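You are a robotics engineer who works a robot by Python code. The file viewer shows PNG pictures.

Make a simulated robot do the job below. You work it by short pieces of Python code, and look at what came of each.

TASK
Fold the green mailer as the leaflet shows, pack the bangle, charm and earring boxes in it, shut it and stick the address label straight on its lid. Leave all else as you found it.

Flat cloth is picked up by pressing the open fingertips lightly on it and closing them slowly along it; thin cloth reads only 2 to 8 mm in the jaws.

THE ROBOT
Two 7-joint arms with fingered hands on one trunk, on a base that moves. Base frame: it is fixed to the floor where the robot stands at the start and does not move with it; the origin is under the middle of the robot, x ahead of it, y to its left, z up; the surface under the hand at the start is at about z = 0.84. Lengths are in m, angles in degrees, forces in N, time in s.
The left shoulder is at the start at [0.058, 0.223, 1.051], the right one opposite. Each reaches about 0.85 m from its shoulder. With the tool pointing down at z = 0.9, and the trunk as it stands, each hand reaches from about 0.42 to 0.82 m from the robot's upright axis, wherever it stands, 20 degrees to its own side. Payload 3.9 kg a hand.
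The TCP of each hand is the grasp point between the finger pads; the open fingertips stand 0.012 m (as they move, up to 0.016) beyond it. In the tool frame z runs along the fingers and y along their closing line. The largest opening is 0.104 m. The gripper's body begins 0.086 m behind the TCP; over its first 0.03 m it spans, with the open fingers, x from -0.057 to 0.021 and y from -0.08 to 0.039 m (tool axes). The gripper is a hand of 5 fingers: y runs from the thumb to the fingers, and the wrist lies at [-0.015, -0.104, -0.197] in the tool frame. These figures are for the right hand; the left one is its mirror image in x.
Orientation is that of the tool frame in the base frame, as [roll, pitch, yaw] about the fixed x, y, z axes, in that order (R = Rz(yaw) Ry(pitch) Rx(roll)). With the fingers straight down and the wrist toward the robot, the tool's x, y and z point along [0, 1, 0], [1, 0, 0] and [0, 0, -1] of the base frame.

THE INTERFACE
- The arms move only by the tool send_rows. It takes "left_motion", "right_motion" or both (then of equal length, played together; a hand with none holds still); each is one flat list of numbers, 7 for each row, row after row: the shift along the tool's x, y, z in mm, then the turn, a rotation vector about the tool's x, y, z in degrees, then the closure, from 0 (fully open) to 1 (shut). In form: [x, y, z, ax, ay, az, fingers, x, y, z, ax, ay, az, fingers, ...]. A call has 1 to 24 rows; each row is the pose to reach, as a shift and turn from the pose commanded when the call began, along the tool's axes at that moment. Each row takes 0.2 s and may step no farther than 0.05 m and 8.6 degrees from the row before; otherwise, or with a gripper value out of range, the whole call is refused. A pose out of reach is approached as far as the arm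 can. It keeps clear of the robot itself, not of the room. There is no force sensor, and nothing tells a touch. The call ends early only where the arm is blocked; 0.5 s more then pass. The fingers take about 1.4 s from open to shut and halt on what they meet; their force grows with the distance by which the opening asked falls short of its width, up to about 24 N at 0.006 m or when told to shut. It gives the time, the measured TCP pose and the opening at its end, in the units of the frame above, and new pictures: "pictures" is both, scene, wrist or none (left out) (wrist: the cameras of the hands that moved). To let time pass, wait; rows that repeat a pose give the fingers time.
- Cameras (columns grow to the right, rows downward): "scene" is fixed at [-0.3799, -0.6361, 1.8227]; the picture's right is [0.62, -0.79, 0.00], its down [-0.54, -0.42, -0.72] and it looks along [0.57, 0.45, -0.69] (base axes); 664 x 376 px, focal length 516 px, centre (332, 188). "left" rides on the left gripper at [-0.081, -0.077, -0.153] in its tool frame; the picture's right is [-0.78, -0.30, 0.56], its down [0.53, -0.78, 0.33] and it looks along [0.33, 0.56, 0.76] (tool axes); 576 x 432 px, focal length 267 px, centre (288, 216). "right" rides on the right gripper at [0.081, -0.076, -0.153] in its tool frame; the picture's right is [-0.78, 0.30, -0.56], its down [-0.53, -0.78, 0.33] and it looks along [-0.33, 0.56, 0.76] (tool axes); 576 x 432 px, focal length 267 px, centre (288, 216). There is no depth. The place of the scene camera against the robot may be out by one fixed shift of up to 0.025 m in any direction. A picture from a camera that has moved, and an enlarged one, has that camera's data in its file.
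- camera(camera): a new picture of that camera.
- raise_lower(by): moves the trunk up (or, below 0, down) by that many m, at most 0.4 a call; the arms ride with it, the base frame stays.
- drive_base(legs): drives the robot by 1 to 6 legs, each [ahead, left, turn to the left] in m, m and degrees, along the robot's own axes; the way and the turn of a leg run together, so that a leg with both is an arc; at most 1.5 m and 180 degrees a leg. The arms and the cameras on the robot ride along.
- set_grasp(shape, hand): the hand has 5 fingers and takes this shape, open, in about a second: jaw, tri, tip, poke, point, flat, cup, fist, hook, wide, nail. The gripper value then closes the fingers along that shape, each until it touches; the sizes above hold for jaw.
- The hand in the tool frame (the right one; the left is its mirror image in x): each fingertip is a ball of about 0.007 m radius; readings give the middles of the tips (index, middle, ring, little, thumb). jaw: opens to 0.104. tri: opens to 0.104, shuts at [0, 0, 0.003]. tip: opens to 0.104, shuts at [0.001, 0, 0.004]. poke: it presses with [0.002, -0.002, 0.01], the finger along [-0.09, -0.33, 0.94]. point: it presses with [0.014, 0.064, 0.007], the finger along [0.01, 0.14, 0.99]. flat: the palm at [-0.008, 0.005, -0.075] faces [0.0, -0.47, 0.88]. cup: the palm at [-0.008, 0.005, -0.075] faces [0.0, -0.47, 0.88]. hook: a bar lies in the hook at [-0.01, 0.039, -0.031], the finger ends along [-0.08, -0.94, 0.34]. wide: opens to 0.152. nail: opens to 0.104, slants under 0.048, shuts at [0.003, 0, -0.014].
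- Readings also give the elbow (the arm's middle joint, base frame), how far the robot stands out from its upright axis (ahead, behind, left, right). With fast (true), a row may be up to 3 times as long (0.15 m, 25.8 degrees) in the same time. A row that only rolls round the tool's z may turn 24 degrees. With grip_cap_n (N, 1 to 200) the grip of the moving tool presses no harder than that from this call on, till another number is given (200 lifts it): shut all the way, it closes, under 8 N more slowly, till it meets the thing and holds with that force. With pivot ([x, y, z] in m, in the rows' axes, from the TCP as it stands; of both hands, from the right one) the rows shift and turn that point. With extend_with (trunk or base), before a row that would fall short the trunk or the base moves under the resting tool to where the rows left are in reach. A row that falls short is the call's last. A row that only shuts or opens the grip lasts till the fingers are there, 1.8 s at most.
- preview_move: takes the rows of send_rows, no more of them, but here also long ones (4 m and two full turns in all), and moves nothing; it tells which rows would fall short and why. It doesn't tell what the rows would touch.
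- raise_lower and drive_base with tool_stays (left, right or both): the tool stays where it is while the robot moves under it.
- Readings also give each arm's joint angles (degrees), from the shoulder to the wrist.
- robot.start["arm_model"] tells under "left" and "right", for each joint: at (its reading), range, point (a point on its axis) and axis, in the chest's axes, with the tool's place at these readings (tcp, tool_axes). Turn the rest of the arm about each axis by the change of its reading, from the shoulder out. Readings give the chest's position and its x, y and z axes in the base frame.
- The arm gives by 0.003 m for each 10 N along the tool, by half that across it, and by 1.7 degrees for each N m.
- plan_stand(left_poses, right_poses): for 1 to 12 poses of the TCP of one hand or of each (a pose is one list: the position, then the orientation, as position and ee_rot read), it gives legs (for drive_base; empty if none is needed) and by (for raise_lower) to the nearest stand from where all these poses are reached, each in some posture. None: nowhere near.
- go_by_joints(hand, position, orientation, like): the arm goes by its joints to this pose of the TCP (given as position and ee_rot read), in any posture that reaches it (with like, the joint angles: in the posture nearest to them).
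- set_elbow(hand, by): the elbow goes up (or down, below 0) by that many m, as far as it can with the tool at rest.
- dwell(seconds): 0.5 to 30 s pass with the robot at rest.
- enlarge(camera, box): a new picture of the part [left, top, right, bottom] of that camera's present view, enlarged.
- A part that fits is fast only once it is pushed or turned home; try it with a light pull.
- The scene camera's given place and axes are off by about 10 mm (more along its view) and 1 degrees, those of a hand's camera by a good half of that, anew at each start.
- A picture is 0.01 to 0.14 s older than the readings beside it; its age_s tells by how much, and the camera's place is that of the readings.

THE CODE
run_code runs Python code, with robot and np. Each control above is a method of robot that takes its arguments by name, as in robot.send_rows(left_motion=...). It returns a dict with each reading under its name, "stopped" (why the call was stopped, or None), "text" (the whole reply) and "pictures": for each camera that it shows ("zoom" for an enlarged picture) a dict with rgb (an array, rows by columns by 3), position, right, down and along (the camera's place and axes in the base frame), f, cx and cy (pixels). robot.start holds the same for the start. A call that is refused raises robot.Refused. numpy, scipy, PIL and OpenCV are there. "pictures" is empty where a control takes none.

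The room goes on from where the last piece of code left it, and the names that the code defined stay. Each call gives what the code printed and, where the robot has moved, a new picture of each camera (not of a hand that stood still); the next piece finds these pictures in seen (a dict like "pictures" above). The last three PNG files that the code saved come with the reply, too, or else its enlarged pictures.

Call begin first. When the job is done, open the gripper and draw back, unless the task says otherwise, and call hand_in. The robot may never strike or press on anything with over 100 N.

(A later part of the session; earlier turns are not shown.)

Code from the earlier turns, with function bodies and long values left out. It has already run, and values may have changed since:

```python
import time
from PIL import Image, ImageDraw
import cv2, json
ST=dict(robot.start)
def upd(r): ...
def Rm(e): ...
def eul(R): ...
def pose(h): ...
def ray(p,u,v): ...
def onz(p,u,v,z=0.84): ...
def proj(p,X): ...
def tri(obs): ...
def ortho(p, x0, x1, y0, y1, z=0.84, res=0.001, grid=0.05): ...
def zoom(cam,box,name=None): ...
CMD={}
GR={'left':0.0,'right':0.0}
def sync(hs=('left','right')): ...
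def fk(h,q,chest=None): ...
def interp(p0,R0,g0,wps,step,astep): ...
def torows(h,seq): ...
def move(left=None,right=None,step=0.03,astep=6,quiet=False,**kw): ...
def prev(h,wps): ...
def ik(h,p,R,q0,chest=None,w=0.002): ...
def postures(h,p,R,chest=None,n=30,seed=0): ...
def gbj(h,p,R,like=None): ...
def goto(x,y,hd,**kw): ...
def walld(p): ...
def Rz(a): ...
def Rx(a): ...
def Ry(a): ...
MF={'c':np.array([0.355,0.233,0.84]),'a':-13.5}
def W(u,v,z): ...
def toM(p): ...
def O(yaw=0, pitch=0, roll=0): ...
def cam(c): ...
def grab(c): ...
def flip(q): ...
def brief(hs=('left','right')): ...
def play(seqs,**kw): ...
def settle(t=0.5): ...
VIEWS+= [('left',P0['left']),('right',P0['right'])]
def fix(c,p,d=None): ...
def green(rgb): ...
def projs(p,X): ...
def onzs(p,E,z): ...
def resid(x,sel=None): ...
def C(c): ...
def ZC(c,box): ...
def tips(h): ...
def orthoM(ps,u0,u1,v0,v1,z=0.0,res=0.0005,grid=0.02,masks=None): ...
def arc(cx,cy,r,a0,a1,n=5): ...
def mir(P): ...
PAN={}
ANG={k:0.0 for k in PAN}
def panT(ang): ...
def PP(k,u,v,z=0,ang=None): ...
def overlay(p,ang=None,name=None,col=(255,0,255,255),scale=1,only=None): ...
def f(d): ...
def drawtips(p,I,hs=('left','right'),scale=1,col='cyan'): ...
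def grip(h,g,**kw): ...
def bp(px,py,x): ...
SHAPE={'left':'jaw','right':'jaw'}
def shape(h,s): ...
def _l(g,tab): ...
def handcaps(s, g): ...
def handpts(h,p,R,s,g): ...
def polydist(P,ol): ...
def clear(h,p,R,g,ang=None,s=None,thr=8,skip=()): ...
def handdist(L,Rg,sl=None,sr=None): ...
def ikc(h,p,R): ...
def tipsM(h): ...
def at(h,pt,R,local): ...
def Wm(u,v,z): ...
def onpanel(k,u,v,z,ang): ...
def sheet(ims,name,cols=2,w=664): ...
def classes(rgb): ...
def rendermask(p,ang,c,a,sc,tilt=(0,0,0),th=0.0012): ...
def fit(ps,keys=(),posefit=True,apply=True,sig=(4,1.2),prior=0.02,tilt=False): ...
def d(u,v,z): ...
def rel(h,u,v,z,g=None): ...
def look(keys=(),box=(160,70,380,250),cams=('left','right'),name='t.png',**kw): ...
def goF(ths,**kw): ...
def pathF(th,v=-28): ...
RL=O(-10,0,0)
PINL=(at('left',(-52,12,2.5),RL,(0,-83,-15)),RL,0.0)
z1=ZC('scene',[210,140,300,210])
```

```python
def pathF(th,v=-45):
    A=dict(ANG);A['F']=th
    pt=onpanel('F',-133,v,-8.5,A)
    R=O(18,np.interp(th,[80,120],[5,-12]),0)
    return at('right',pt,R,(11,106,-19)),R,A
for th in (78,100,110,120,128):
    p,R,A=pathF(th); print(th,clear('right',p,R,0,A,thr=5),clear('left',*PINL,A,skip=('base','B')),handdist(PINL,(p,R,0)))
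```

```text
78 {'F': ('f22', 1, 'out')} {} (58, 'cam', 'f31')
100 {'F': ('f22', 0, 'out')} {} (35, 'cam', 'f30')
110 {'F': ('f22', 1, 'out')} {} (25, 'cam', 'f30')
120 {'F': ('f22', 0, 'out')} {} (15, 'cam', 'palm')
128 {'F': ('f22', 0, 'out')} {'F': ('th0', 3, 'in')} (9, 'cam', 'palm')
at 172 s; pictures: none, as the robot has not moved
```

```python
def pathF(th,v=-48):
    A=dict(ANG);A['F']=th
    pt=onpanel('F',-133,v,-8.5,A)
    R=O(18,np.interp(th,[80,120],[5,-10]),0)
    return at('right',pt,R,(11,106,-19)),R,A
p,R,A=pathF(78); move(right=(p+d(-15,0,0),R,0))
goF(list(range(80,126,5))+[128]); settle(1.0); ANG['F']=124
ps1=look(['F'],apply=False,name='t1.png'); print(tipsM('right'),ST['right_fingertips'])
p=CMD['right'][0]
move(right=[(p+d(-12,0,7),None,0),(p+d(-30,0,11),None,0),(p+d(-70,0,11),None,0)],step=0.006); settle(1.0); ANG['F']=88
ps=look(['F'])
```

```text
right M [-215.8  -66.6   25.3] err [-1.6  3.1  0.5] deg 0.3 w 0.0 elbz 1.14  q [114, 24, -107, 118, 55, -58, 77]
right M [-155.7  -70.1   50.1] err [-0.6  0.8  1.1] deg 0.4 w 0.0 elbz 1.15  q [115, 15, -104, 90, 86, -61, 47]
fit du 1.9 dv 1.1 dyaw 0.04 {'F': np.float64(124.2)}  cost 402
[[ -65.6  -28.2   55.7]
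 [ -49.5  -46.7   52.1]
 [ -53.9  -70.4   52.9]
 [ -61.3  -97.1   72.5]
 [-107.7  -11.    85.8]] [[0.0119, 0.0962, -0.0232], [-0.0107, 0.1062, -0.0212], [-0.0318, 0.0947, -0.0199], [-0.0549, 0.0761, -0.0365], [0.0413, 0.0569, -0.0469]]
right M [-225.1  -70.8   58.8] err [-0.  -0.  -1.2] deg 0.2 w 0.0 elbz 1.17  q [122, 20, -105, 107, 85, -62, 59]
fit du 3.5 dv 1.1 dyaw -0.20 {'F': np.float64(91.6)}  cost 486
at 181 s; pictures: scene, right, t1.png, t.png
```

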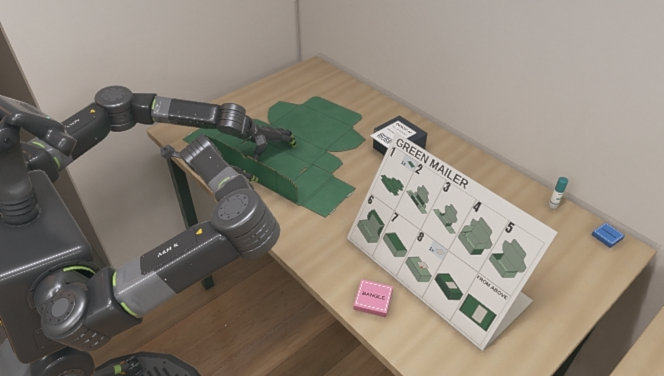

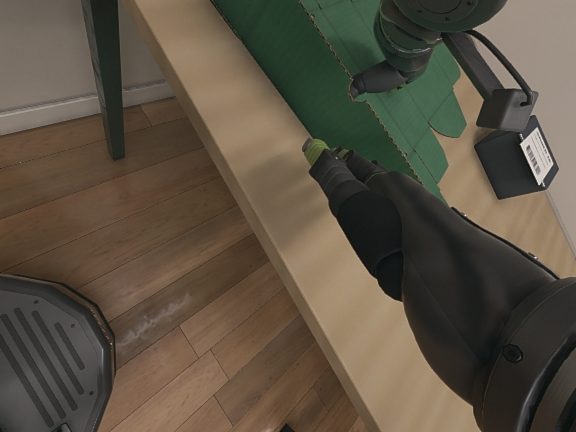

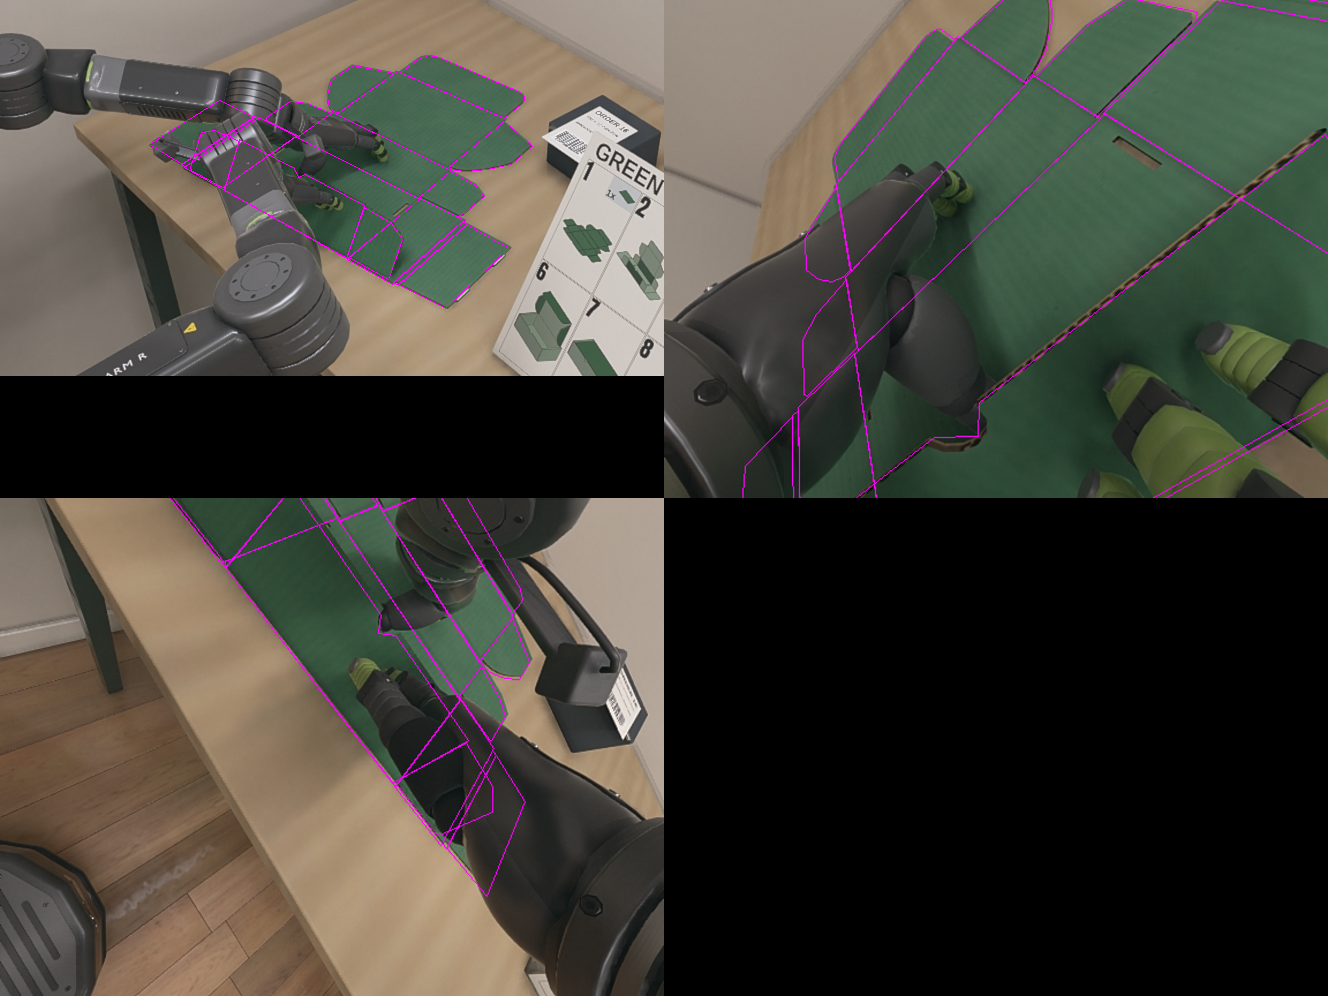

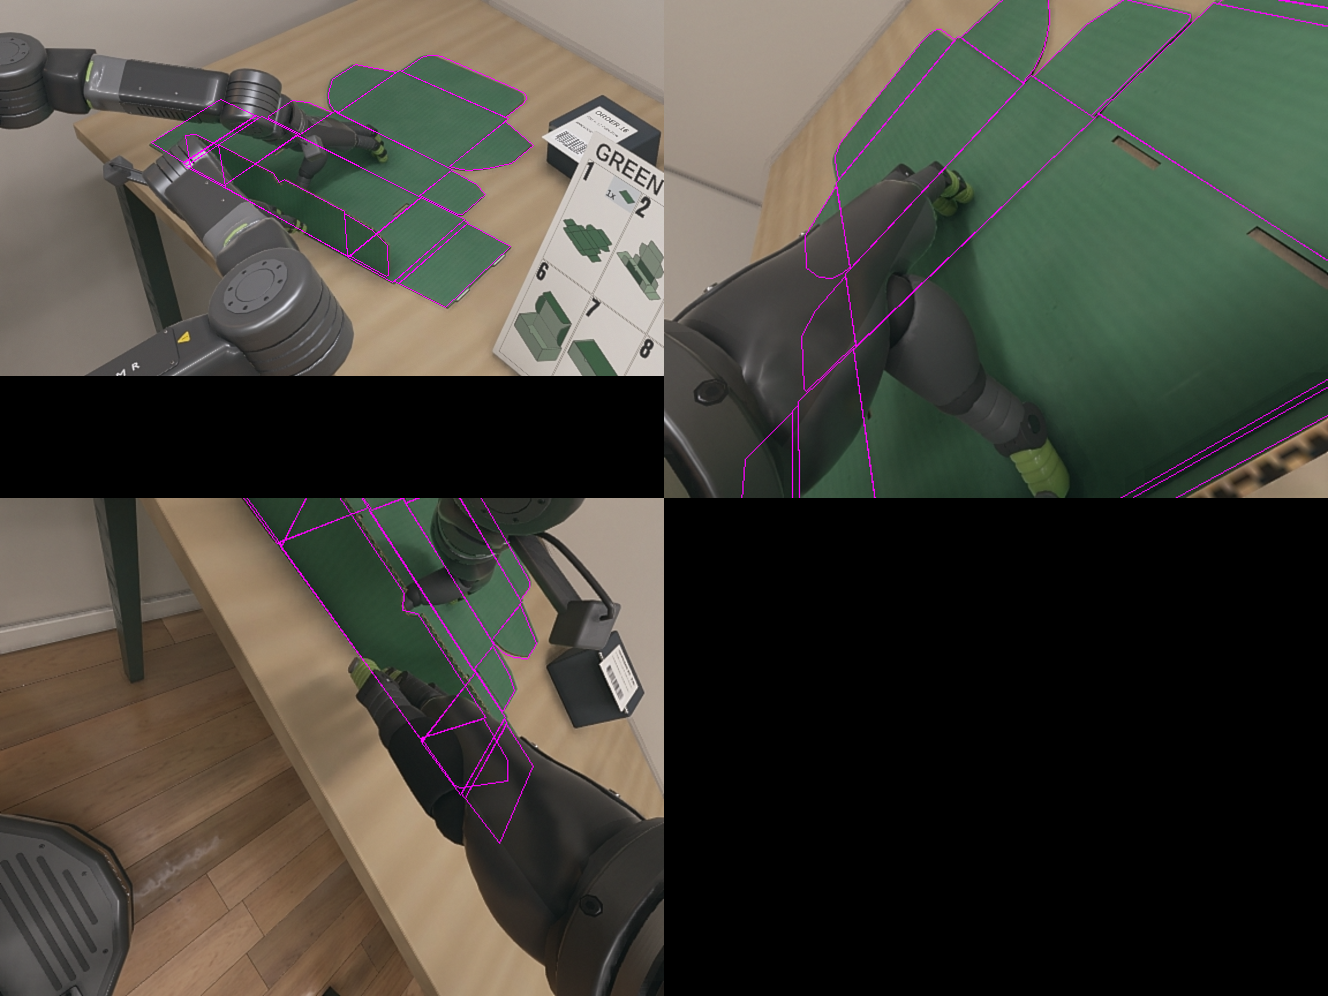

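```python
move(left=rel('left',5,0,110),step=0.02)
move(right=rel('right',-20,-70,90))
settle(); ps=look(['F'])
print([(i,c,np.round(p['position'],3)) for i,(c,p) in enumerate(VIEWS)])
sc=C('scene'); v1=fix('right',VIEWS[1][1])
print('TL',tri([(sc,398,135.5),(v1,450,113)]),'TR',tri([(sc,557,231),(v1,562,235)]))
for n,uv in (('BL',(347,238)),('BR',(482,350)),('back foot R',(532,301))): print(n,onz(sc,*uv,z=0.8417))
z1=ZC('scene',[355,105,455,175]); z2=ZC('right',[330,20,530,170])
sheet([z1['rgb'],z2['rgb']],'t1.png')
```

```text
left M [30.3 -6.2 99.1] err [-0.  -2.2  1.6] deg 0.2 w 0.1516 elbz 1.11 wall 0.277 q [108, 26, -90, 69, 68, -71, 50]
right M [-249.1 -142.   147.9] err [-0.8  0.7 -2.1] deg 0.3 w 0.0 elbz 1.20  q [129, 33, -99, 110, 97, -70, 46]
fit du -1.3 dv -0.9 dyaw 0.67 {'F': np.float64(93.4)}  cost 497
[(0, 'left', array([0.169, 0.235, 1.224])), (1, 'right', array([0.083, 0.181, 1.225])), (2, 'scene', array([-0.38 , -0.636,  1.823])), (3, 'left', array([0.307, 0.346, 1.195])), (4, 'right', array([0.113, 0.112, 1.244])), (5, 'left', array([0.314, 0.329, 1.132])), (6, 'right', array([0.209, 0.166, 1.194])), (7, 'left', array([0.384, 0.313, 1.216])), (8, 'right', array([0.259, 0.118, 1.145])), (9, 'left', array([0.217, 0.374, 1.204])), (10, 'right', array([0.339, 0.114, 1.237])), (11, 'left', array([0.364, 0.321, 1.264])), (12, 'right', array([0.123, 0.102, 1.125])), (13, 'left', array([0.267, 0.19 , 1.225])), (14, 'right', array([0.358, 0.026, 1.225]))]
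TL (array([ 0.4664, -0.1771,  1.1024]), [array([ 0.2, -1.6]), array([-1.3,  2.3])]) TR (array([ 0.3809, -0.5862,  1.1129]), [array([ 0.2, -0.5]), array([-0.3,  0.4])])
BL [ 0.3177 -0.1429  0.8417]
BR [ 0.238  -0.5578  0.8417]
back foot R [ 0.4223 -0.5945  0.8417]
at 184 s; pictures: scene, right, left, t.png, t1.png
```

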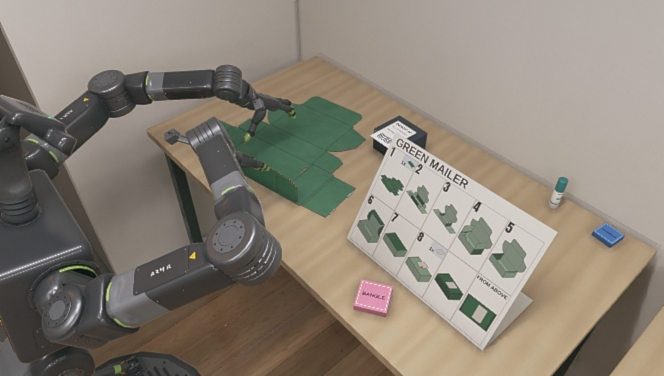

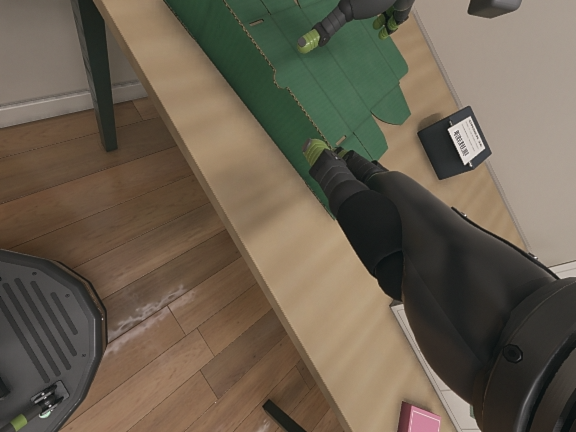

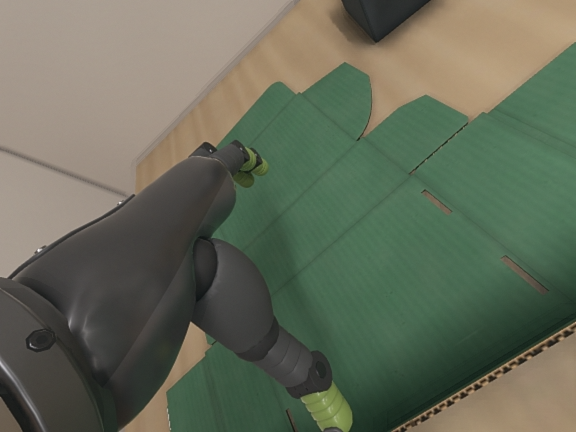

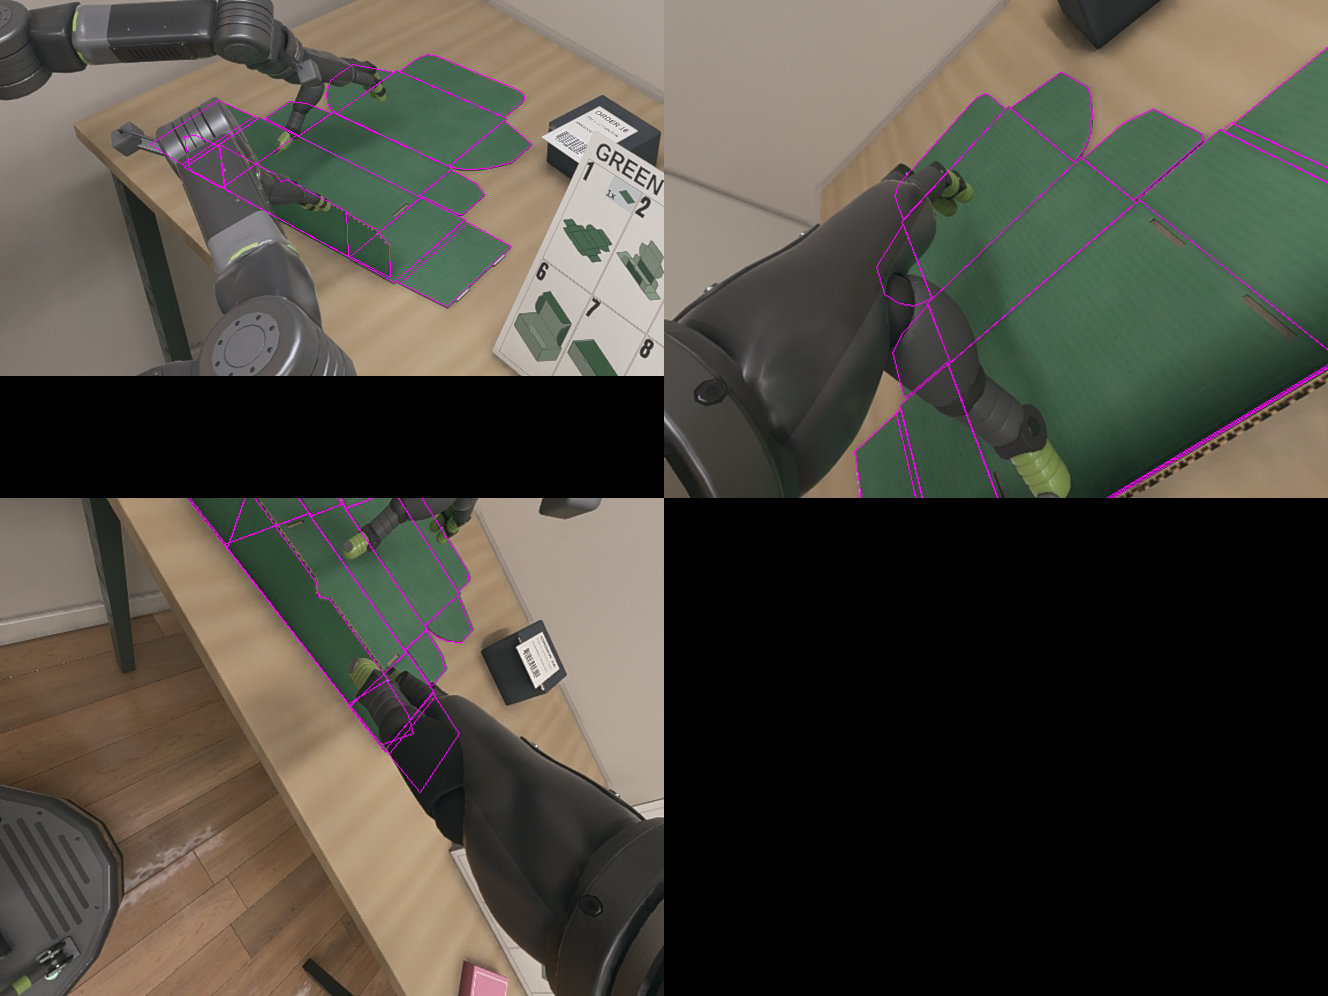

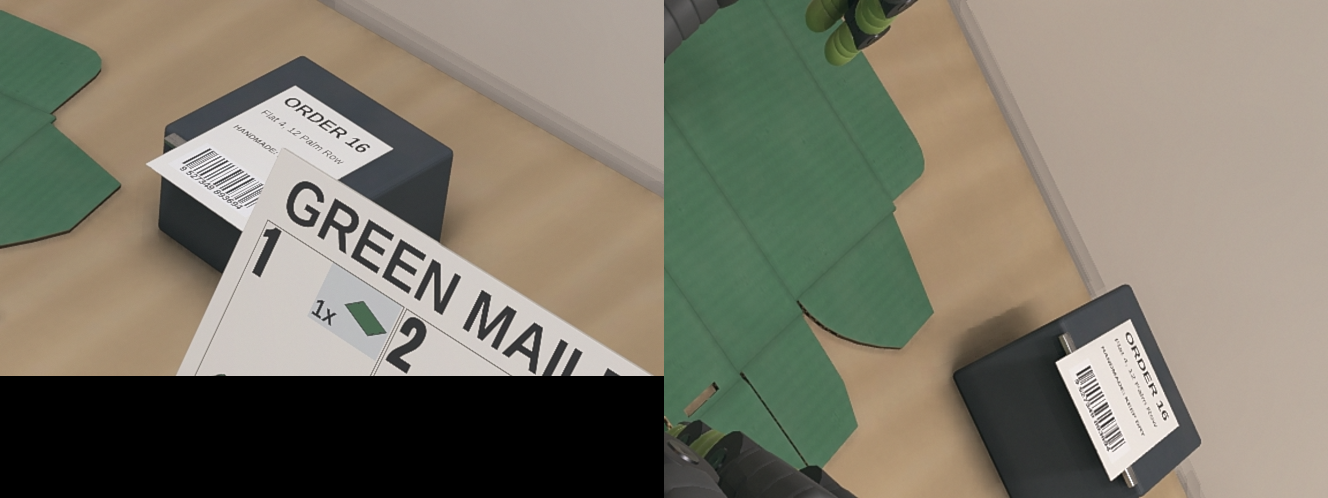

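```python
kk=576/664
DP={}
for n,a,b in (('tbl',(303,56),(465,285)),('tfl',(165,128),(393,322)),('bfl',(159,230),(289,375)),('tbr',(453,151),(537,442)),('lfl',(146,164),(392,361)),('lbl',(296,86),(467,320)),('lbr',(393,147),(515,420))):
    X,e=tri([(z1,*a),(z2,b[0]*kk,b[1]*kk)]); DP[n]=X; print(n,X,e,np.round(toM(X)*1000))
ZTAB=0.8417
LEAF=np.array([[0.466,-0.175,1.11],[0.381,-0.586,1.112],[0.238,-0.558,ZTAB],[0.318,-0.143,ZTAB]])
def gridq(Q,n=25):
    s,t=np.meshgrid(np.linspace(0,1,n),np.linspace(0,1,n)); s=s.reshape(-1,1);t=t.reshape(-1,1)
    return (Q[0]*(1-s)+Q[1]*s)*(1-t)+(Q[3]*(1-s)+Q[2]*s)*t
from scipy.spatial import cKDTree
strut=np.array([[0.44,-0.17,1.06],[0.355,-0.58,1.06],[0.422,-0.595,ZTAB],[0.505,-0.18,ZTAB]])
top=np.array([DP['tbl'],DP['tbr'],DP['tbr']+DP['lfl']-DP['lbl'],DP['tbl']+DP['lfl']-DP['lbl']])
dpts=np.concatenate([gridq(np.c_[top[:,:2],np.full(4,z)],10) for z in np.linspace(ZTAB,top[:,2].max(),7)])
OBS={'leaf':cKDTree(np.r_[gridq(LEAF,40),gridq(strut,30)]),'disp':cKDTree(dpts)}
for n,uv in (('table FL',(147,129)),('table BL',(318,55)),('table BR',(657,247))): print(n,onz(sc,*uv,z=ZTAB))
print(MF,ST['chest position'],ST['chest axes'],ST['robot x, y, heading'],ST['trunk travel left (down, up)'])
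```

```text
tbl [ 0.7675 -0.0117  0.9189] [array([-0.2, -2.4]), array([-1.4,  1.8])] [ 356. -245.   76.]
tfl [0.6636 0.0133 0.9164] [array([-0.1, -1.1]), array([-0.6,  0.8])] [ 253. -219.   73.]
bfl [0.6635 0.0125 0.846 ] [array([ 0.1, -3.6]), array([-1.9,  2.4])] [ 253. -220.    3.]
tbr [ 0.7425 -0.1248  0.9184] [array([-0.1, -3.5]), array([-2. ,  2.1])] [ 330. -358.   75.]
lfl [0.6269 0.0012 0.9203] [array([-0.1, -3. ]), array([-1.8,  2.2])] [ 216. -230.   77.]
lbl [ 0.7373 -0.0258  0.9212] [array([-0.2, -2.5]), array([-1.5,  1.8])] [ 326. -259.   78.]
lbr [ 0.7236 -0.0975  0.9205] [array([-0.1, -4.4]), array([-2.6,  2.8])] [ 311. -330.   77.]
table FL [0.3003 0.6471 0.8417]
table BL [1.016  0.5116 0.8417]
table BR [ 0.7723 -0.7831  0.8417]
{'c': array([0.4078, 0.2285, 0.8432]), 'a': np.float64(0.81790151969524)} [-0.2531, 0.2342, 1.0659] [[0.9609, -0.2278, -0.1573], [0.2307, 0.973, -0.0001], [0.153, -0.0362, 0.9876]] [-0.268, 0.2366, -13.4] [-0.182, 0.209]
at 184 s; pictures: none, as the robot has not moved
```

```python
def armpts(h,q,chest=None):
    _,_,P=fk(h,q,chest); X=[];Rr=[];N=[]
    for n,a,b,r0,r1 in (('upper',P[1],P[3],0.06,0.06),('fore',P[3],P[5],0.055,0.045)):
        for t in np.linspace(0,1,14): X.append(a+(b-a)*t);Rr.append(r0+(r1-r0)*t);N.append(n)
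    X.append(P[3]);Rr.append(0.075);N.append('elbow')
    return np.array(N),np.array(X),np.array(Rr)
def allpts(h,p,R,g,s=None,q=None,chest=None):
    N,X,Rr=handpts(h,p,R,s or SHAPE[h],g); X=X@Rz(MF['a']).T+MF['c']
    if q is not None:
        n,x,r=armpts(h,q,chest); N=np.r_[N,n];X=np.r_[X,x];Rr=np.r_[Rr,r]
    return N,X,Rr
TC=np.array([[0.3003,0.6471],[1.016,0.5116],[0.7723,-0.7831],[0.0566,-0.6476]])
def envclear(N,X,Rr):
    o={}
    for k,t in OBS.items():
        dd=t.query(X)[0]-Rr; i=dd.argmin(); o[k]=(round(dd[i]*1000),str(N[i]))
    dd=np.hypot(polydist(X[:,:2],TC*1000),np.maximum(0,np.abs(X[:,2]-(ZTAB-0.015))-0.015))-Rr; i=dd.argmin(); o['table']=(round(dd[i]*1000),str(N[i]))
    a=np.array([0.07,0.79]);t=np.array([0.78,-0.13]);t/=np.linalg.norm(t);n=np.array([t[1],-t[0]])
    dd=np.hypot(np.maximum((X[:,:2]-a)@n,0),np.minimum((X[:,:2]-a)@t,0))-Rr; i=dd.argmin(); o['wall']=(round(dd[i]*1000),str(N[i]))
    a=TC[1];t=TC[2]-TC[1];t=t/np.linalg.norm(t);n=np.array([t[1],-t[0]]); dd=(X[:,:2]-a)@n+0.01-Rr; i=dd.argmin(); o['back']=(round(dd[i]*1000),str(N[i]))
    return o
def panclear(N,X,Rr,ang=None,thr=8,skip=()):
    Xm=(X-MF['c'])@Rz(MF['a']); T=panT(ang or ANG); out={}
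    for k,(par,hp,ax,ol) in PAN.items():
        if k in skip: continue
        L=(Xm-T[k][:3,3])@T[k][:3,:3]; dd=np.hypot(polydist(L[:,:2],ol),L[:,2])-Rr-0.0015; i=dd.argmin()
        if dd[i]*1000<thr: out[k]=(str(N[i]),round(dd[i]*1000),'in' if L[i,2]>0 else 'out')
    return out
def chk(h,seq,other=None,s=None,skip=(),thr=5,chest=None,q0=None):
    # seq: list of (label,p,R,g,ang)
    q=np.array(ST[h+'_joint angles'] if q0 is None else q0,float); oh='left' if h=='right' else 'right'
    if other is None: ob=allpts(oh,*CMD[oh],GR[oh],q=ST[oh+'_joint angles'])
    else: ob=allpts(oh,other[0],other[1],other[2],s=other[3],q=ik(oh,other[0],other[1],ST[oh+'_joint angles'],chest)[0],chest=chest)
    for lab,p,R,g,A in seq:
        q,e=ik(h,p,R,q,chest); P=allpts(h,p,R,g,s,q,chest)
        dd=np.linalg.norm(P[1][:,None]-ob[1],axis=-1)-P[2][:,None]-ob[2]; i,j=np.unravel_index(dd.argmin(),dd.shape)
        print(lab,np.round(toM(p)*1000).astype(int).tolist(),panclear(*P,A,thr,skip),{k:v for k,v in envclear(*P).items() if v[0]<(15 if k=='table' else 60)},'other',(round(dd[i,j]*1000),str(P[0][i]),str(ob[0][j])),'q',np.round(q).astype(int).tolist(),'IKERR %.0f'%e if e>1 else '')
    return q
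ANG['F']=92
shape('left','jaw'); shape('right','nail')
move(left=(Wm(-77,30,130),O(0,0,0),0.4),right=(Wm(-150,-200,170),O(15,0,0),0.5))
goto(-0.19,0.17,-5); brief()
print(envclear(*allpts('right',*CMD['right'],0,q=ST['right_joint angles'])))
chk('left',[('a',Wm(-77,30,45),O(),0.6,None),('b',Wm(-147,60,45),O(),1,None)])
```

```text
left M [-72.9  28.9 127.6] err [ 4.1 -1.1 -2.4] deg 0.1 w 0.0651 elbz 1.13 wall 0.221 q [113, 37, -90, 98, 66, -88, 75]
right M [-149.  -199.4  169.1] err [ 1.   0.6 -0.9] deg 0.1 w 0.0521 elbz 1.18  q [125, 35, -99, 94, 92, -63, 34]
base [-0.1922, 0.1707, -5.1] None
left M [ -3.7  48.5 127.8] err [0. 0. 0.] deg 0.0 w 0.0651 elbz 1.13 wall 0.228 q [113, 37, -90, 98, 66, -88, 75]
right M [ -44.3 -189.2  168.5] err [0. 0. 0.] deg 0.0 w 0.0524 elbz 1.18  q [125, 35, -99, 94, 92, -63, 34]
{'leaf': (160, 'f41'), 'disp': (253, 'ix2'), 'table': (160, 'ix2'), 'wall': (646, 'cam'), 'back': (505, 'palm')}
a [-77, 30, 45] {} {} other (101, 'cam', 'cam') q [106, 42, -93, 118, 58, -84, 84] 
b [-147, 60, 45] {} {} other (143, 'cam', 'cam') q [107, 49, -93, 134, 59, -89, 91]
at 190 s; pictures: scene, right, left
```

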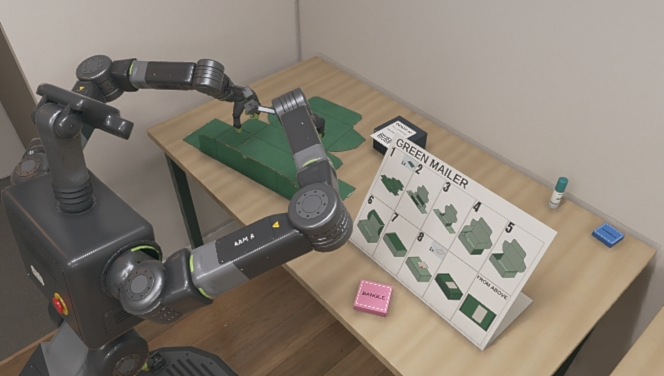

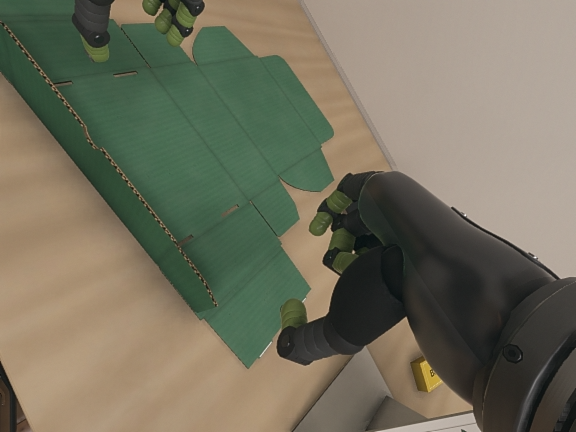

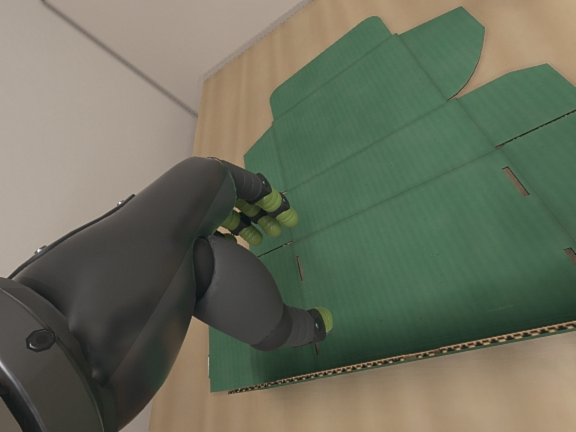

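```python
move(left=[(Wm(-76,12,125),O(),0.55),(Wm(-76,12,42),O(),0.55)],step=0.015)
grip('left',1.0,grip_cap_n=8); settle(0.5); print(ST['left_width'])
move(left=rel('left',-70,30,0),step=0.008); settle()
MF['c']=Wm(-70,30,0)
ps=look(['F'],box=(140,80,370,250))
```

```text
left M [-75.2  13.9  43.1] err [0.8 1.9 1.1] deg 0.3 w 0.0473 elbz 1.09 wall 0.222 q [106, 38, -94, 116, 58, -85, 86]
0.0
left M [-144.4   43.2   40.6] err [ 1.6  1.2 -1.4] deg 0.2 w 0.0001 elbz 1.09 wall 0.190 q [106, 45, -93, 132, 58, -90, 93]
fit du 2.9 dv -0.2 dyaw 1.29 {'F': np.float64(97.6)}  cost 585
at 200 s; pictures: scene, left, t.png
```

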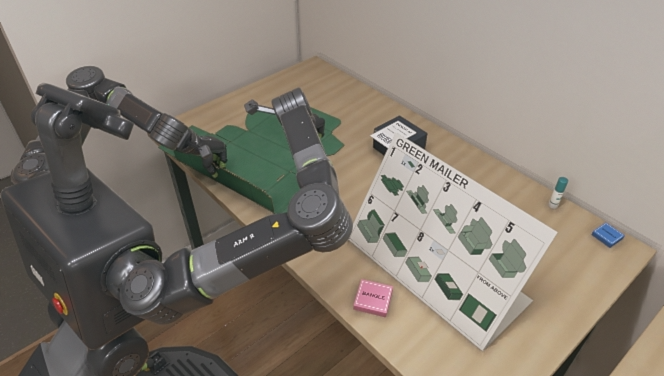

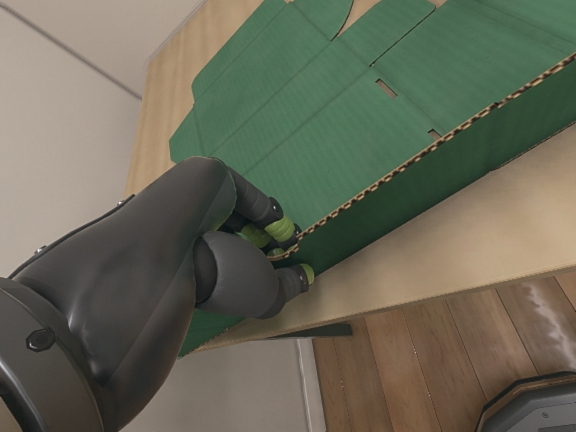

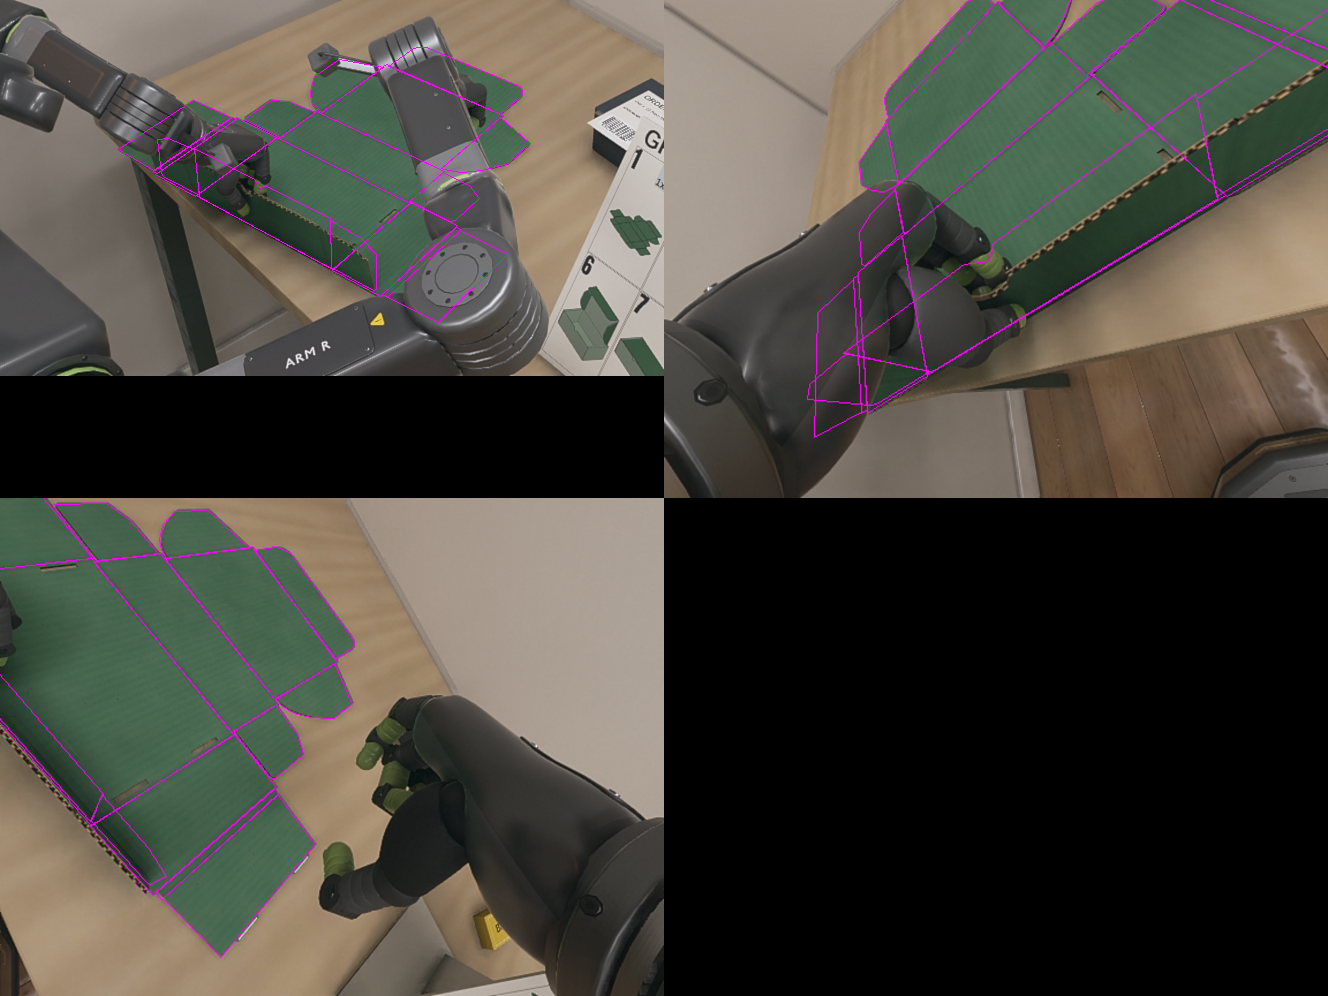

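```python
def _free():
    FE={}
    for k,(par,hp,ax,ol) in PAN.items():
        hs=[(hp,ax)] if par else []
        hs+=[(v[1],v[2]) for v in PAN.values() if v[0]==k]
        L=[]
        for i in range(len(ol)):
            a=np.array(ol[i],float);b=np.array(ol[(i+1)%len(ol)],float)
            if np.linalg.norm(a-b)<0.5: continue
            if not any(abs((a-h)@[x[1],-x[0]])<0.6 and abs((b-h)@[x[1],-x[0]])<0.6 for h,x in hs): L.append((a,b))
        FE[k]=L
    return FE
FE=_free()
def rendermask(p,ang,c,a,sc,tilt=(0,0,0),th=0.0015):
    T=panT(ang); Hh,Ww=p['rgb'].shape[:2]; R=Rz(a)@Rx(tilt[0])@Ry(tilt[1]); c=c+[0,0,tilt[2]/1000]
    B=np.array([p['right'],p['down'],p['along']]); Q=B@R; t0=B@(c-p['position'])
    zb=np.zeros((Hh,Ww),np.float32); m=np.zeros((Hh,Ww),np.float32); f,cx,cy=p['f'],p['cx'],p['cy']
    def poly(X,val):
        w=X[:,2]
        if (w<0.02).all(): return
        n=np.cross(X[1]-X[0],X[len(X)//2+(len(X)>4)]-X[0]) if len(X)>4 else np.cross(X[1]-X[0],X[2]-X[0]); dd=n@X[0]
        if abs(dd)<1e-13: return
        if (w<0.02).any():
            Y=[]
            for i in range(len(X)):
                j=(i+1)%len(X)
                if w[i]>=0.02: Y.append(X[i])
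                if (w[i]>=0.02)!=(w[j]>=0.02): Y.append(X[i]+(X[j]-X[i])*(0.02-w[i])/(w[j]-w[i]))
            X=np.array(Y)
        u=cx+f*X[:,0]/X[:,2]-0.5; v=cy+f*X[:,1]/X[:,2]-0.5
        x0,x1,y0,y1=max(0,int(u.min())),min(Ww,int(u.max())+2),max(0,int(v.min())),min(Hh,int(v.max())+2)
        if x1<=x0 or y1<=y0: return
        k=np.zeros((y1-y0,x1-x0),np.uint8); cv2.fillPoly(k,[np.round(np.c_[u-x0,v-y0]*16).astype(np.int32)],1,cv2.LINE_8,4)
        iz=((n[0]*(np.arange(x0,x1,dtype=np.float32)+0.5-cx)/f)[None]+(n[1]*(np.arange(y0,y1,dtype=np.float32)+0.5-cy)/f+n[2])[:,None])/dd
        iz=np.clip(iz,1/X[:,2].max(),1/X[:,2].min())
        ok=(k>0)&(iz>zb[y0:y1,x0:x1]); zb[y0:y1,x0:x1][ok]=iz[ok]; m[y0:y1,x0:x1][ok]=val
    for k,(par,hp,ax,ol) in PAN.items():
        A=Q@T[k][:3,:3]; b=Q@T[k][:3,3]+t0; n=A[:,2]; o=np.array(ol,float)/1000; X0=o@A[:,:2].T+b
        side=-np.sign(X0[0]@n); poly(X0+n*th*side,1.0); cen=X0.mean(0)
        for e0,e1 in FE[k]:
            P0_=A[:,:2]@e0/1000+b; P1_=A[:,:2]@e1/1000+b; en=np.cross(P1_-P0_,n); en*=np.sign(en@(P0_-cen))
            if en@P0_<0: poly(np.array([P0_-n*th,P1_-n*th,P1_+n*th,P0_+n*th]),0.0)
    return cv2.resize(m,(int(Ww*sc),int(Hh*sc)),interpolation=cv2.INTER_AREA)
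def classes(rgb):
    a=cv2.GaussianBlur(np.ascontiguousarray(rgb),(0,0),0.7).astype(np.float32); s=a.sum(-1)+12; R,G,B=a[...,0],a[...,1],a[...,2]
    g=((G-R)/s>0.055)&(B>0.55*G)
    bg=(~g)&((R-B)/s>0.045)&(R>G)&(s>150)|((~g)&(s>480))
    unk=cv2.morphologyEx((~g&~bg).astype(np.uint8),cv2.MORPH_OPEN,np.ones((6,6),np.uint8))
    unk=cv2.dilate(unk,np.ones((9,9),np.uint8))>0
    return g&~unk,(~g)&~unk
def fit(ps,keys=(),posefit=True,apply=True,sig=(3,1.0),prior=0.02,tilt=False,scan=14):
    D=[]
    for p in ps:
        g,bg=classes(p['rgb']); Hh,Ww=g.shape; sc=0.5; sz=(int(Ww*sc),int(Hh*sc))
        D.append((p,sc,cv2.resize(g.astype(np.float32),sz,interpolation=cv2.INTER_AREA),cv2.resize((g|bg).astype(np.float32),sz,interpolation=cv2.INTER_AREA)))
    n0=(3 if posefit else 0)+(3 if tilt else 0)
    def un(x):
        A=dict(ANG)
        for i,k in enumerate(keys): A[k]=ANG[k]+x[n0+i]
        c=MF['c']+(Rz(MF['a'])@np.r_[x[:2],0]/1000 if posefit else 0); a=MF['a']+(x[2]/3 if posefit else 0)
        return A,c,a,((x[n0-3]/3,x[n0-2]/3,x[n0-1]) if tilt else (0,0,0))
    def res(x,s):
        A,c,a,t=un(x); o=[]
        for p,sc,g,kn in D:
            m=rendermask(p,A,c,a,sc,t); o.append(cv2.GaussianBlur(m*kn-g,(0,0),s)[::2,::2].ravel())
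        return np.r_[np.concatenate(o),x*prior]
    x=np.zeros(n0+len(keys))
    def gn(x,s,n):
        for it in range(n):
            r=res(x,s); h=0.4*s+0.4
            J=np.stack([(res(x+h*e,s)-res(x-h*e,s))/(2*h) for e in np.eye(len(x))],1)
            JJ=J.T@J; dx=-np.linalg.solve(JJ+1e-3*np.diag(np.diag(JJ)),J.T@r)
            c0=(r**2).sum(); best=min([(float((res(x+dx*t,s)**2).sum()),t) for t in (0.5,1,2,4)])
            if best[0]>=c0: break
            x=x+dx*best[1]
            if np.abs(dx*best[1]).max()<0.2: break
        return x
    x=gn(x,sig[0],5)
    if scan:
        for i in range(n0,len(x)):
            e=np.eye(len(x))[i]; x=x+e*min([(float((res(x+e*t,1.2)**2).sum()),t) for t in np.arange(-scan,scan+1,2)])[1]
    x=gn(x,sig[1],4)
    A,c,a,t=un(x)
    print('fit',('du %.1f dv %.1f dyaw %.2f'%(x[0],x[1],x[2]/3) if posefit else ''),{k:round(float(A[k]),1) for k in keys},np.round(t,1) if tilt else '','cost %.0f'%(res(x,sig[-1])**2).sum())
    if apply: ANG.update(A); MF['c']=c; MF['a']=a
    return A
t0=time.time(); fit(ps,['F']); print(time.time()-t0)
g,bg=classes(ps[1]['rgb'])
sheet([overlay(ps[1]),overlay(ps[2]),np.dstack([bg*255,g*255,g*0]).astype(np.uint8),np.dstack([rendermask(ps[1],ANG,MF['c'],MF['a'],1)*255]*3).astype(np.uint8)],'t.png')
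```

```text
fit du 0.0 dv 0.0 dyaw 0.00 {'F': 83.6}  cost 213
4.110783338546753
at 200 s; pictures: t.png
```

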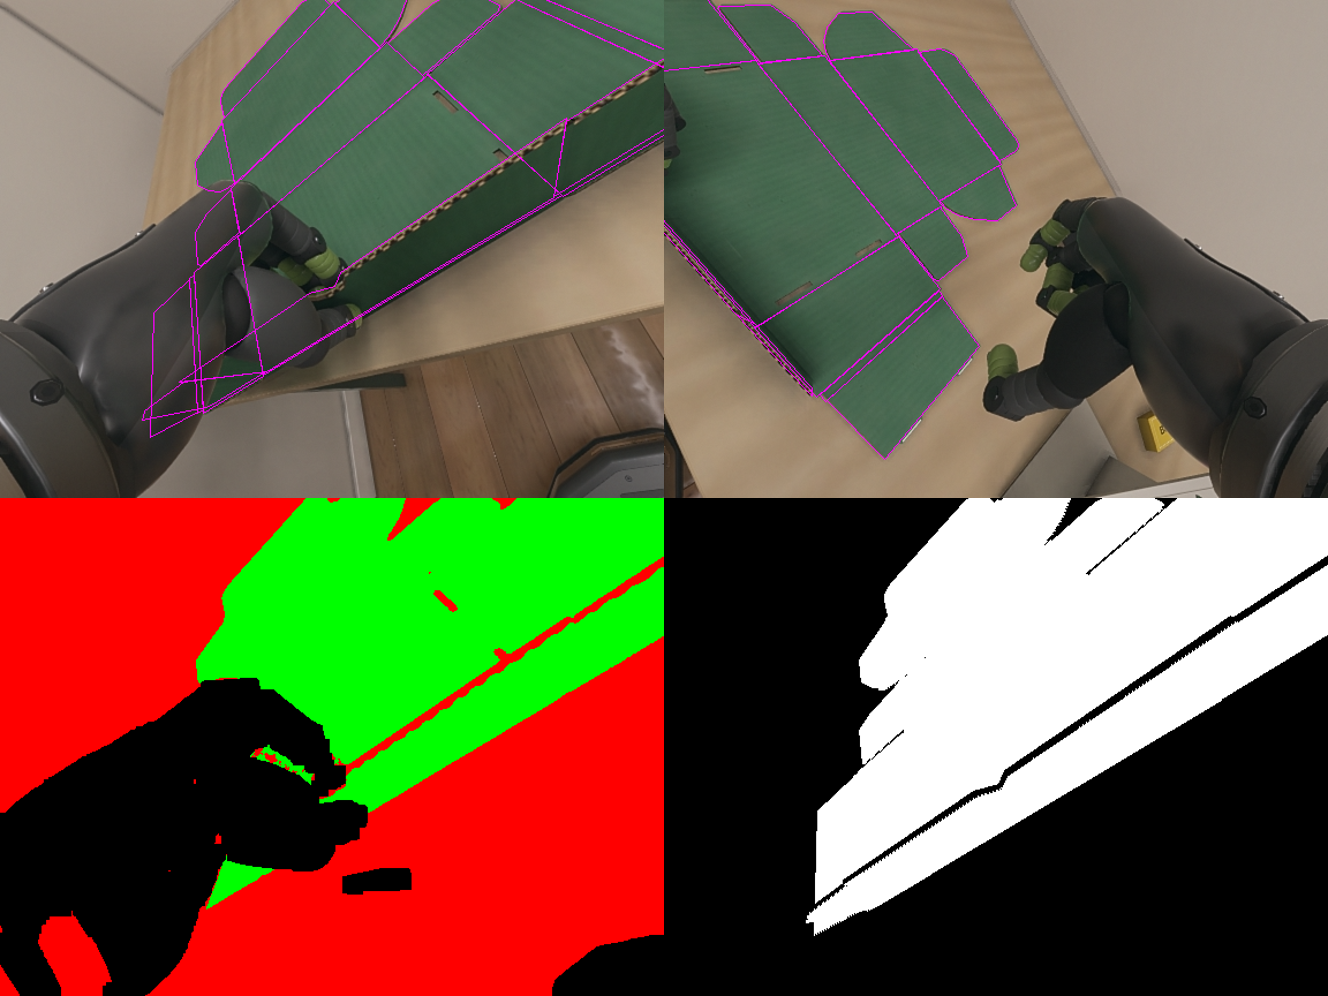

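```python
RL=O(-55,0,0); PINB=(at('left',(-57,75,3.0),RL,(0,-83,-15)),RL,0.0,'wide')
A0=dict(ANG,F=88)
qL=chk('left',[('pin',PINB[0],RL,0,dict(A0,B=95,lid=15))],s='wide',skip=('base',),thr=12)
def Rv(a): return Rz(MF['a'])@Ry(-a)@Rz(MF['a']).T   # turn about the back crease
def pathB(th,yaw=75,pitch=25,lag=0.75):
    k=min(1,th/30); A=dict(A0,B=th,lid=14*k,DR=16*k)
    pt=onpanel('DR',240,-165,-9,A)
    R=Rv((th+14*k)*lag)@O(yaw,pitch,0)
    return at('right',pt,R,(0,-31,-14)),R,0.55,A
for yaw,pitch,lag in ((80,15,0.75),(70,15,0.85)):
    print(yaw,pitch,lag)
    chk('right',[(t,*pathB(t,yaw,pitch,lag)) for t in (6,15,30,45,60,75,95)],other=PINB,s='nail')
```

```text
pin [-9, 7, -12] {'F': ('th2', 11, 'in'), 'B': ('f42', -7, 'in')} {'table': (-5, 'f22')} other (197, 'ix0', 'ix2') q [93, 52, -89, 109, 79, -51, 11] 
80 15 0.75
6 [246, -132, 10] {'lid': ('ix2', 1, 'in'), 'DR': ('th2', -1, 'out')} {'disp': (59, 'heel'), 'table': (9, 'th2')} other (167, 'ix0', 'f42') q [94, -6, -86, 7, 138, -56, -92] IKERR 60
15 [239, -133, 47] {'DR': ('th2', -1, 'out')} {} other (163, 'ix0', 'f41') q [96, -5, -84, 7, 138, -57, -97] IKERR 37
30 [209, -132, 101] {'DR': ('th2', 0, 'out')} {} other (153, 'ix0', 'f40') q [98, 6, -84, 30, 137, -51, -99] 
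45 [179, -132, 131] {'DR': ('th2', 0, 'out')} {} other (146, 'ix0', 'f40') q [99, 21, -86, 60, 131, -33, -93] 
60 [141, -132, 153] {'DR': ('th2', 0, 'out')} {} other (141, 'ix0', 'palm') q [101, 30, -90, 80, 125, -18, -91] 
75 [100, -132, 164] {'DR': ('f31', -1, 'in')} {} other (123, 'ix0', 'palm') q [106, 36, -100, 96, 123, 0, -93] 
95 [43, -132, 161] {'DR': ('f31', -4, 'in')} {} other (100, 'ix0', 'palm') q [106, 42, -107, 111, 122, 19, -108] 
70 15 0.85
6 [252, -134, 11] {'lid': ('ix2', 1, 'in'), 'DR': ('th2', -1, 'out')} {'table': (9, 'th2')} other (178, 'ix0', 'f42') q [93, -6, -85, 7, 136, -51, -86] IKERR 46
15 [244, -134, 49] {'DR': ('th2', -1, 'out')} {} other (173, 'ix0', 'f41') q [95, -5, -82, 7, 137, -52, -93] IKERR 22
30 [214, -134, 105] {'DR': ('th2', 0, 'out')} {} other (162, 'ix0', 'f40') q [96, 14, -83, 48, 132, -33, -90] 
45 [182, -134, 137] {'DR': ('th2', 0, 'out')} {} other (154, 'ix0', 'f40') q [96, 25, -86, 69, 127, -17, -89] 
60 [144, -134, 159] {'DR': ('th2', 0, 'out')} {} other (147, 'ix0', 'palm') q [95, 32, -88, 86, 123, -2, -93] 
75 [101, -134, 170] {'DR': ('th2', -1, 'out')} {} other (128, 'ix0', 'palm') q [92, 38, -88, 98, 117, 9, -99] 
95 [42, -134, 168] {'eFR': ('cam', 1, 'out'), 'DR': ('th2', -1, 'out')} {} other (104, 'ix0', 'palm') q [84, 43, -89, 109, 97, 24, -101]
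at 200 s; pictures: none, as the robot has not moved
```

```python
RL=O(-55,0,0); PINB=(at('left',(-60,78,3.0),RL,(0,-83,-15)),RL,0.0,'wide')
def pathB(th,yaw=55,pitch=18,lag=0.7):
    k=min(1,th/30); A=dict(A0,B=th,lid=12*k,DR=13*k)
    pt=onpanel('DR',212,-156,-9,A)
    R=Rv((th+12*k)*lag)@O(yaw,pitch,0)
    return at('right',pt,R,(0,-31,-14)),R,0.55,A
for yaw,pitch,lag in ((55,18,0.7),(55,25,0.6)):
    print(yaw,pitch,lag)
    chk('right',[(t,*pathB(t,yaw,pitch,lag)) for t in (8,15,30,45,60,75,90)],other=PINB,s='nail',thr=8)
```

```text
55 18 0.7
8 [231, -129, 15] {'lid': ('ix2', 2, 'in'), 'DR': ('th2', -1, 'out')} {'table': (7, 'th1')} other (137, 'cam', 'ix0') q [93, -6, -86, 7, 138, -47, -76] IKERR 8
15 [227, -129, 38] {'lid': ('ix2', 3, 'in'), 'DR': ('th2', -1, 'out')} {} other (135, 'cam', 'ix0') q [94, 4, -88, 28, 136, -37, -72] 
30 [205, -129, 84] {'lid': ('ix2', 5, 'in'), 'DR': ('th2', -1, 'out')} {} other (130, 'cam', 'ix0') q [96, 18, -92, 59, 131, -16, -69] 
45 [179, -129, 113] {'lid': ('ix2', 2, 'in'), 'DR': ('f41', -3, 'in')} {} other (129, 'cam', 'ix0') q [98, 25, -96, 74, 129, -2, -70] 
60 [148, -129, 135] {'lid': ('ix2', -1, 'in'), 'DR': ('f41', -7, 'in')} {} other (130, 'cam', 'ix0') q [99, 30, -99, 86, 128, 11, -75] 
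75 [111, -129, 147] {'lid': ('ix2', -4, 'in'), 'eFR': ('cam', -2, 'in'), 'DR': ('f41', -9, 'in')} {} other (133, 'cam', 'ix0') q [97, 35, -99, 96, 122, 21, -81] 
90 [74, -129, 151] {'lid': ('ix2', -7, 'in'), 'eFR': ('cam', -17, 'out'), 'DR': ('f31', -9, 'out')} {} other (118, 'ix0', 'palm') q [92, 38, -99, 104, 113, 31, -85] 
55 25 0.6
8 [231, -129, 18] {'DR': ('th2', 0, 'out')} {'table': (5, 'th1')} other (141, 'cam', 'ix0') q [91, -5, -77, 7, 139, -48, -83] IKERR 5
15 [226, -129, 42] {'DR': ('th2', 0, 'out')} {} other (140, 'cam', 'ix0') q [90, 5, -79, 28, 137, -38, -78] 
30 [203, -129, 87] {'DR': ('f41', -1, 'in')} {} other (138, 'cam', 'ix0') q [90, 18, -80, 56, 133, -22, -77] 
45 [178, -129, 115] {'lid': ('ix2', 5, 'in'), 'DR': ('f41', -6, 'in')} {} other (139, 'cam', 'ix0') q [89, 25, -81, 70, 130, -12, -78] 
60 [146, -129, 136] {'lid': ('ix2', 1, 'in'), 'DR': ('f41', -9, 'out')} {} other (142, 'cam', 'ix0') q [87, 31, -80, 83, 127, -3, -81] 
75 [110, -129, 148] {'lid': ('ix2', -3, 'in'), 'DR': ('f40', -10, 'in')} {} other (144, 'ix0', 'palm') q [82, 35, -77, 93, 121, 4, -85] 
90 [73, -129, 151] {'lid': ('ix2', -8, 'in'), 'eFR': ('cam', -4, 'out'), 'DR': ('f30', -10, 'out')} {} other (128, 'ix0', 'palm') q [73, 38, -70, 102, 110, 7, -87]
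at 200 s; pictures: none, as the robot has not moved
```

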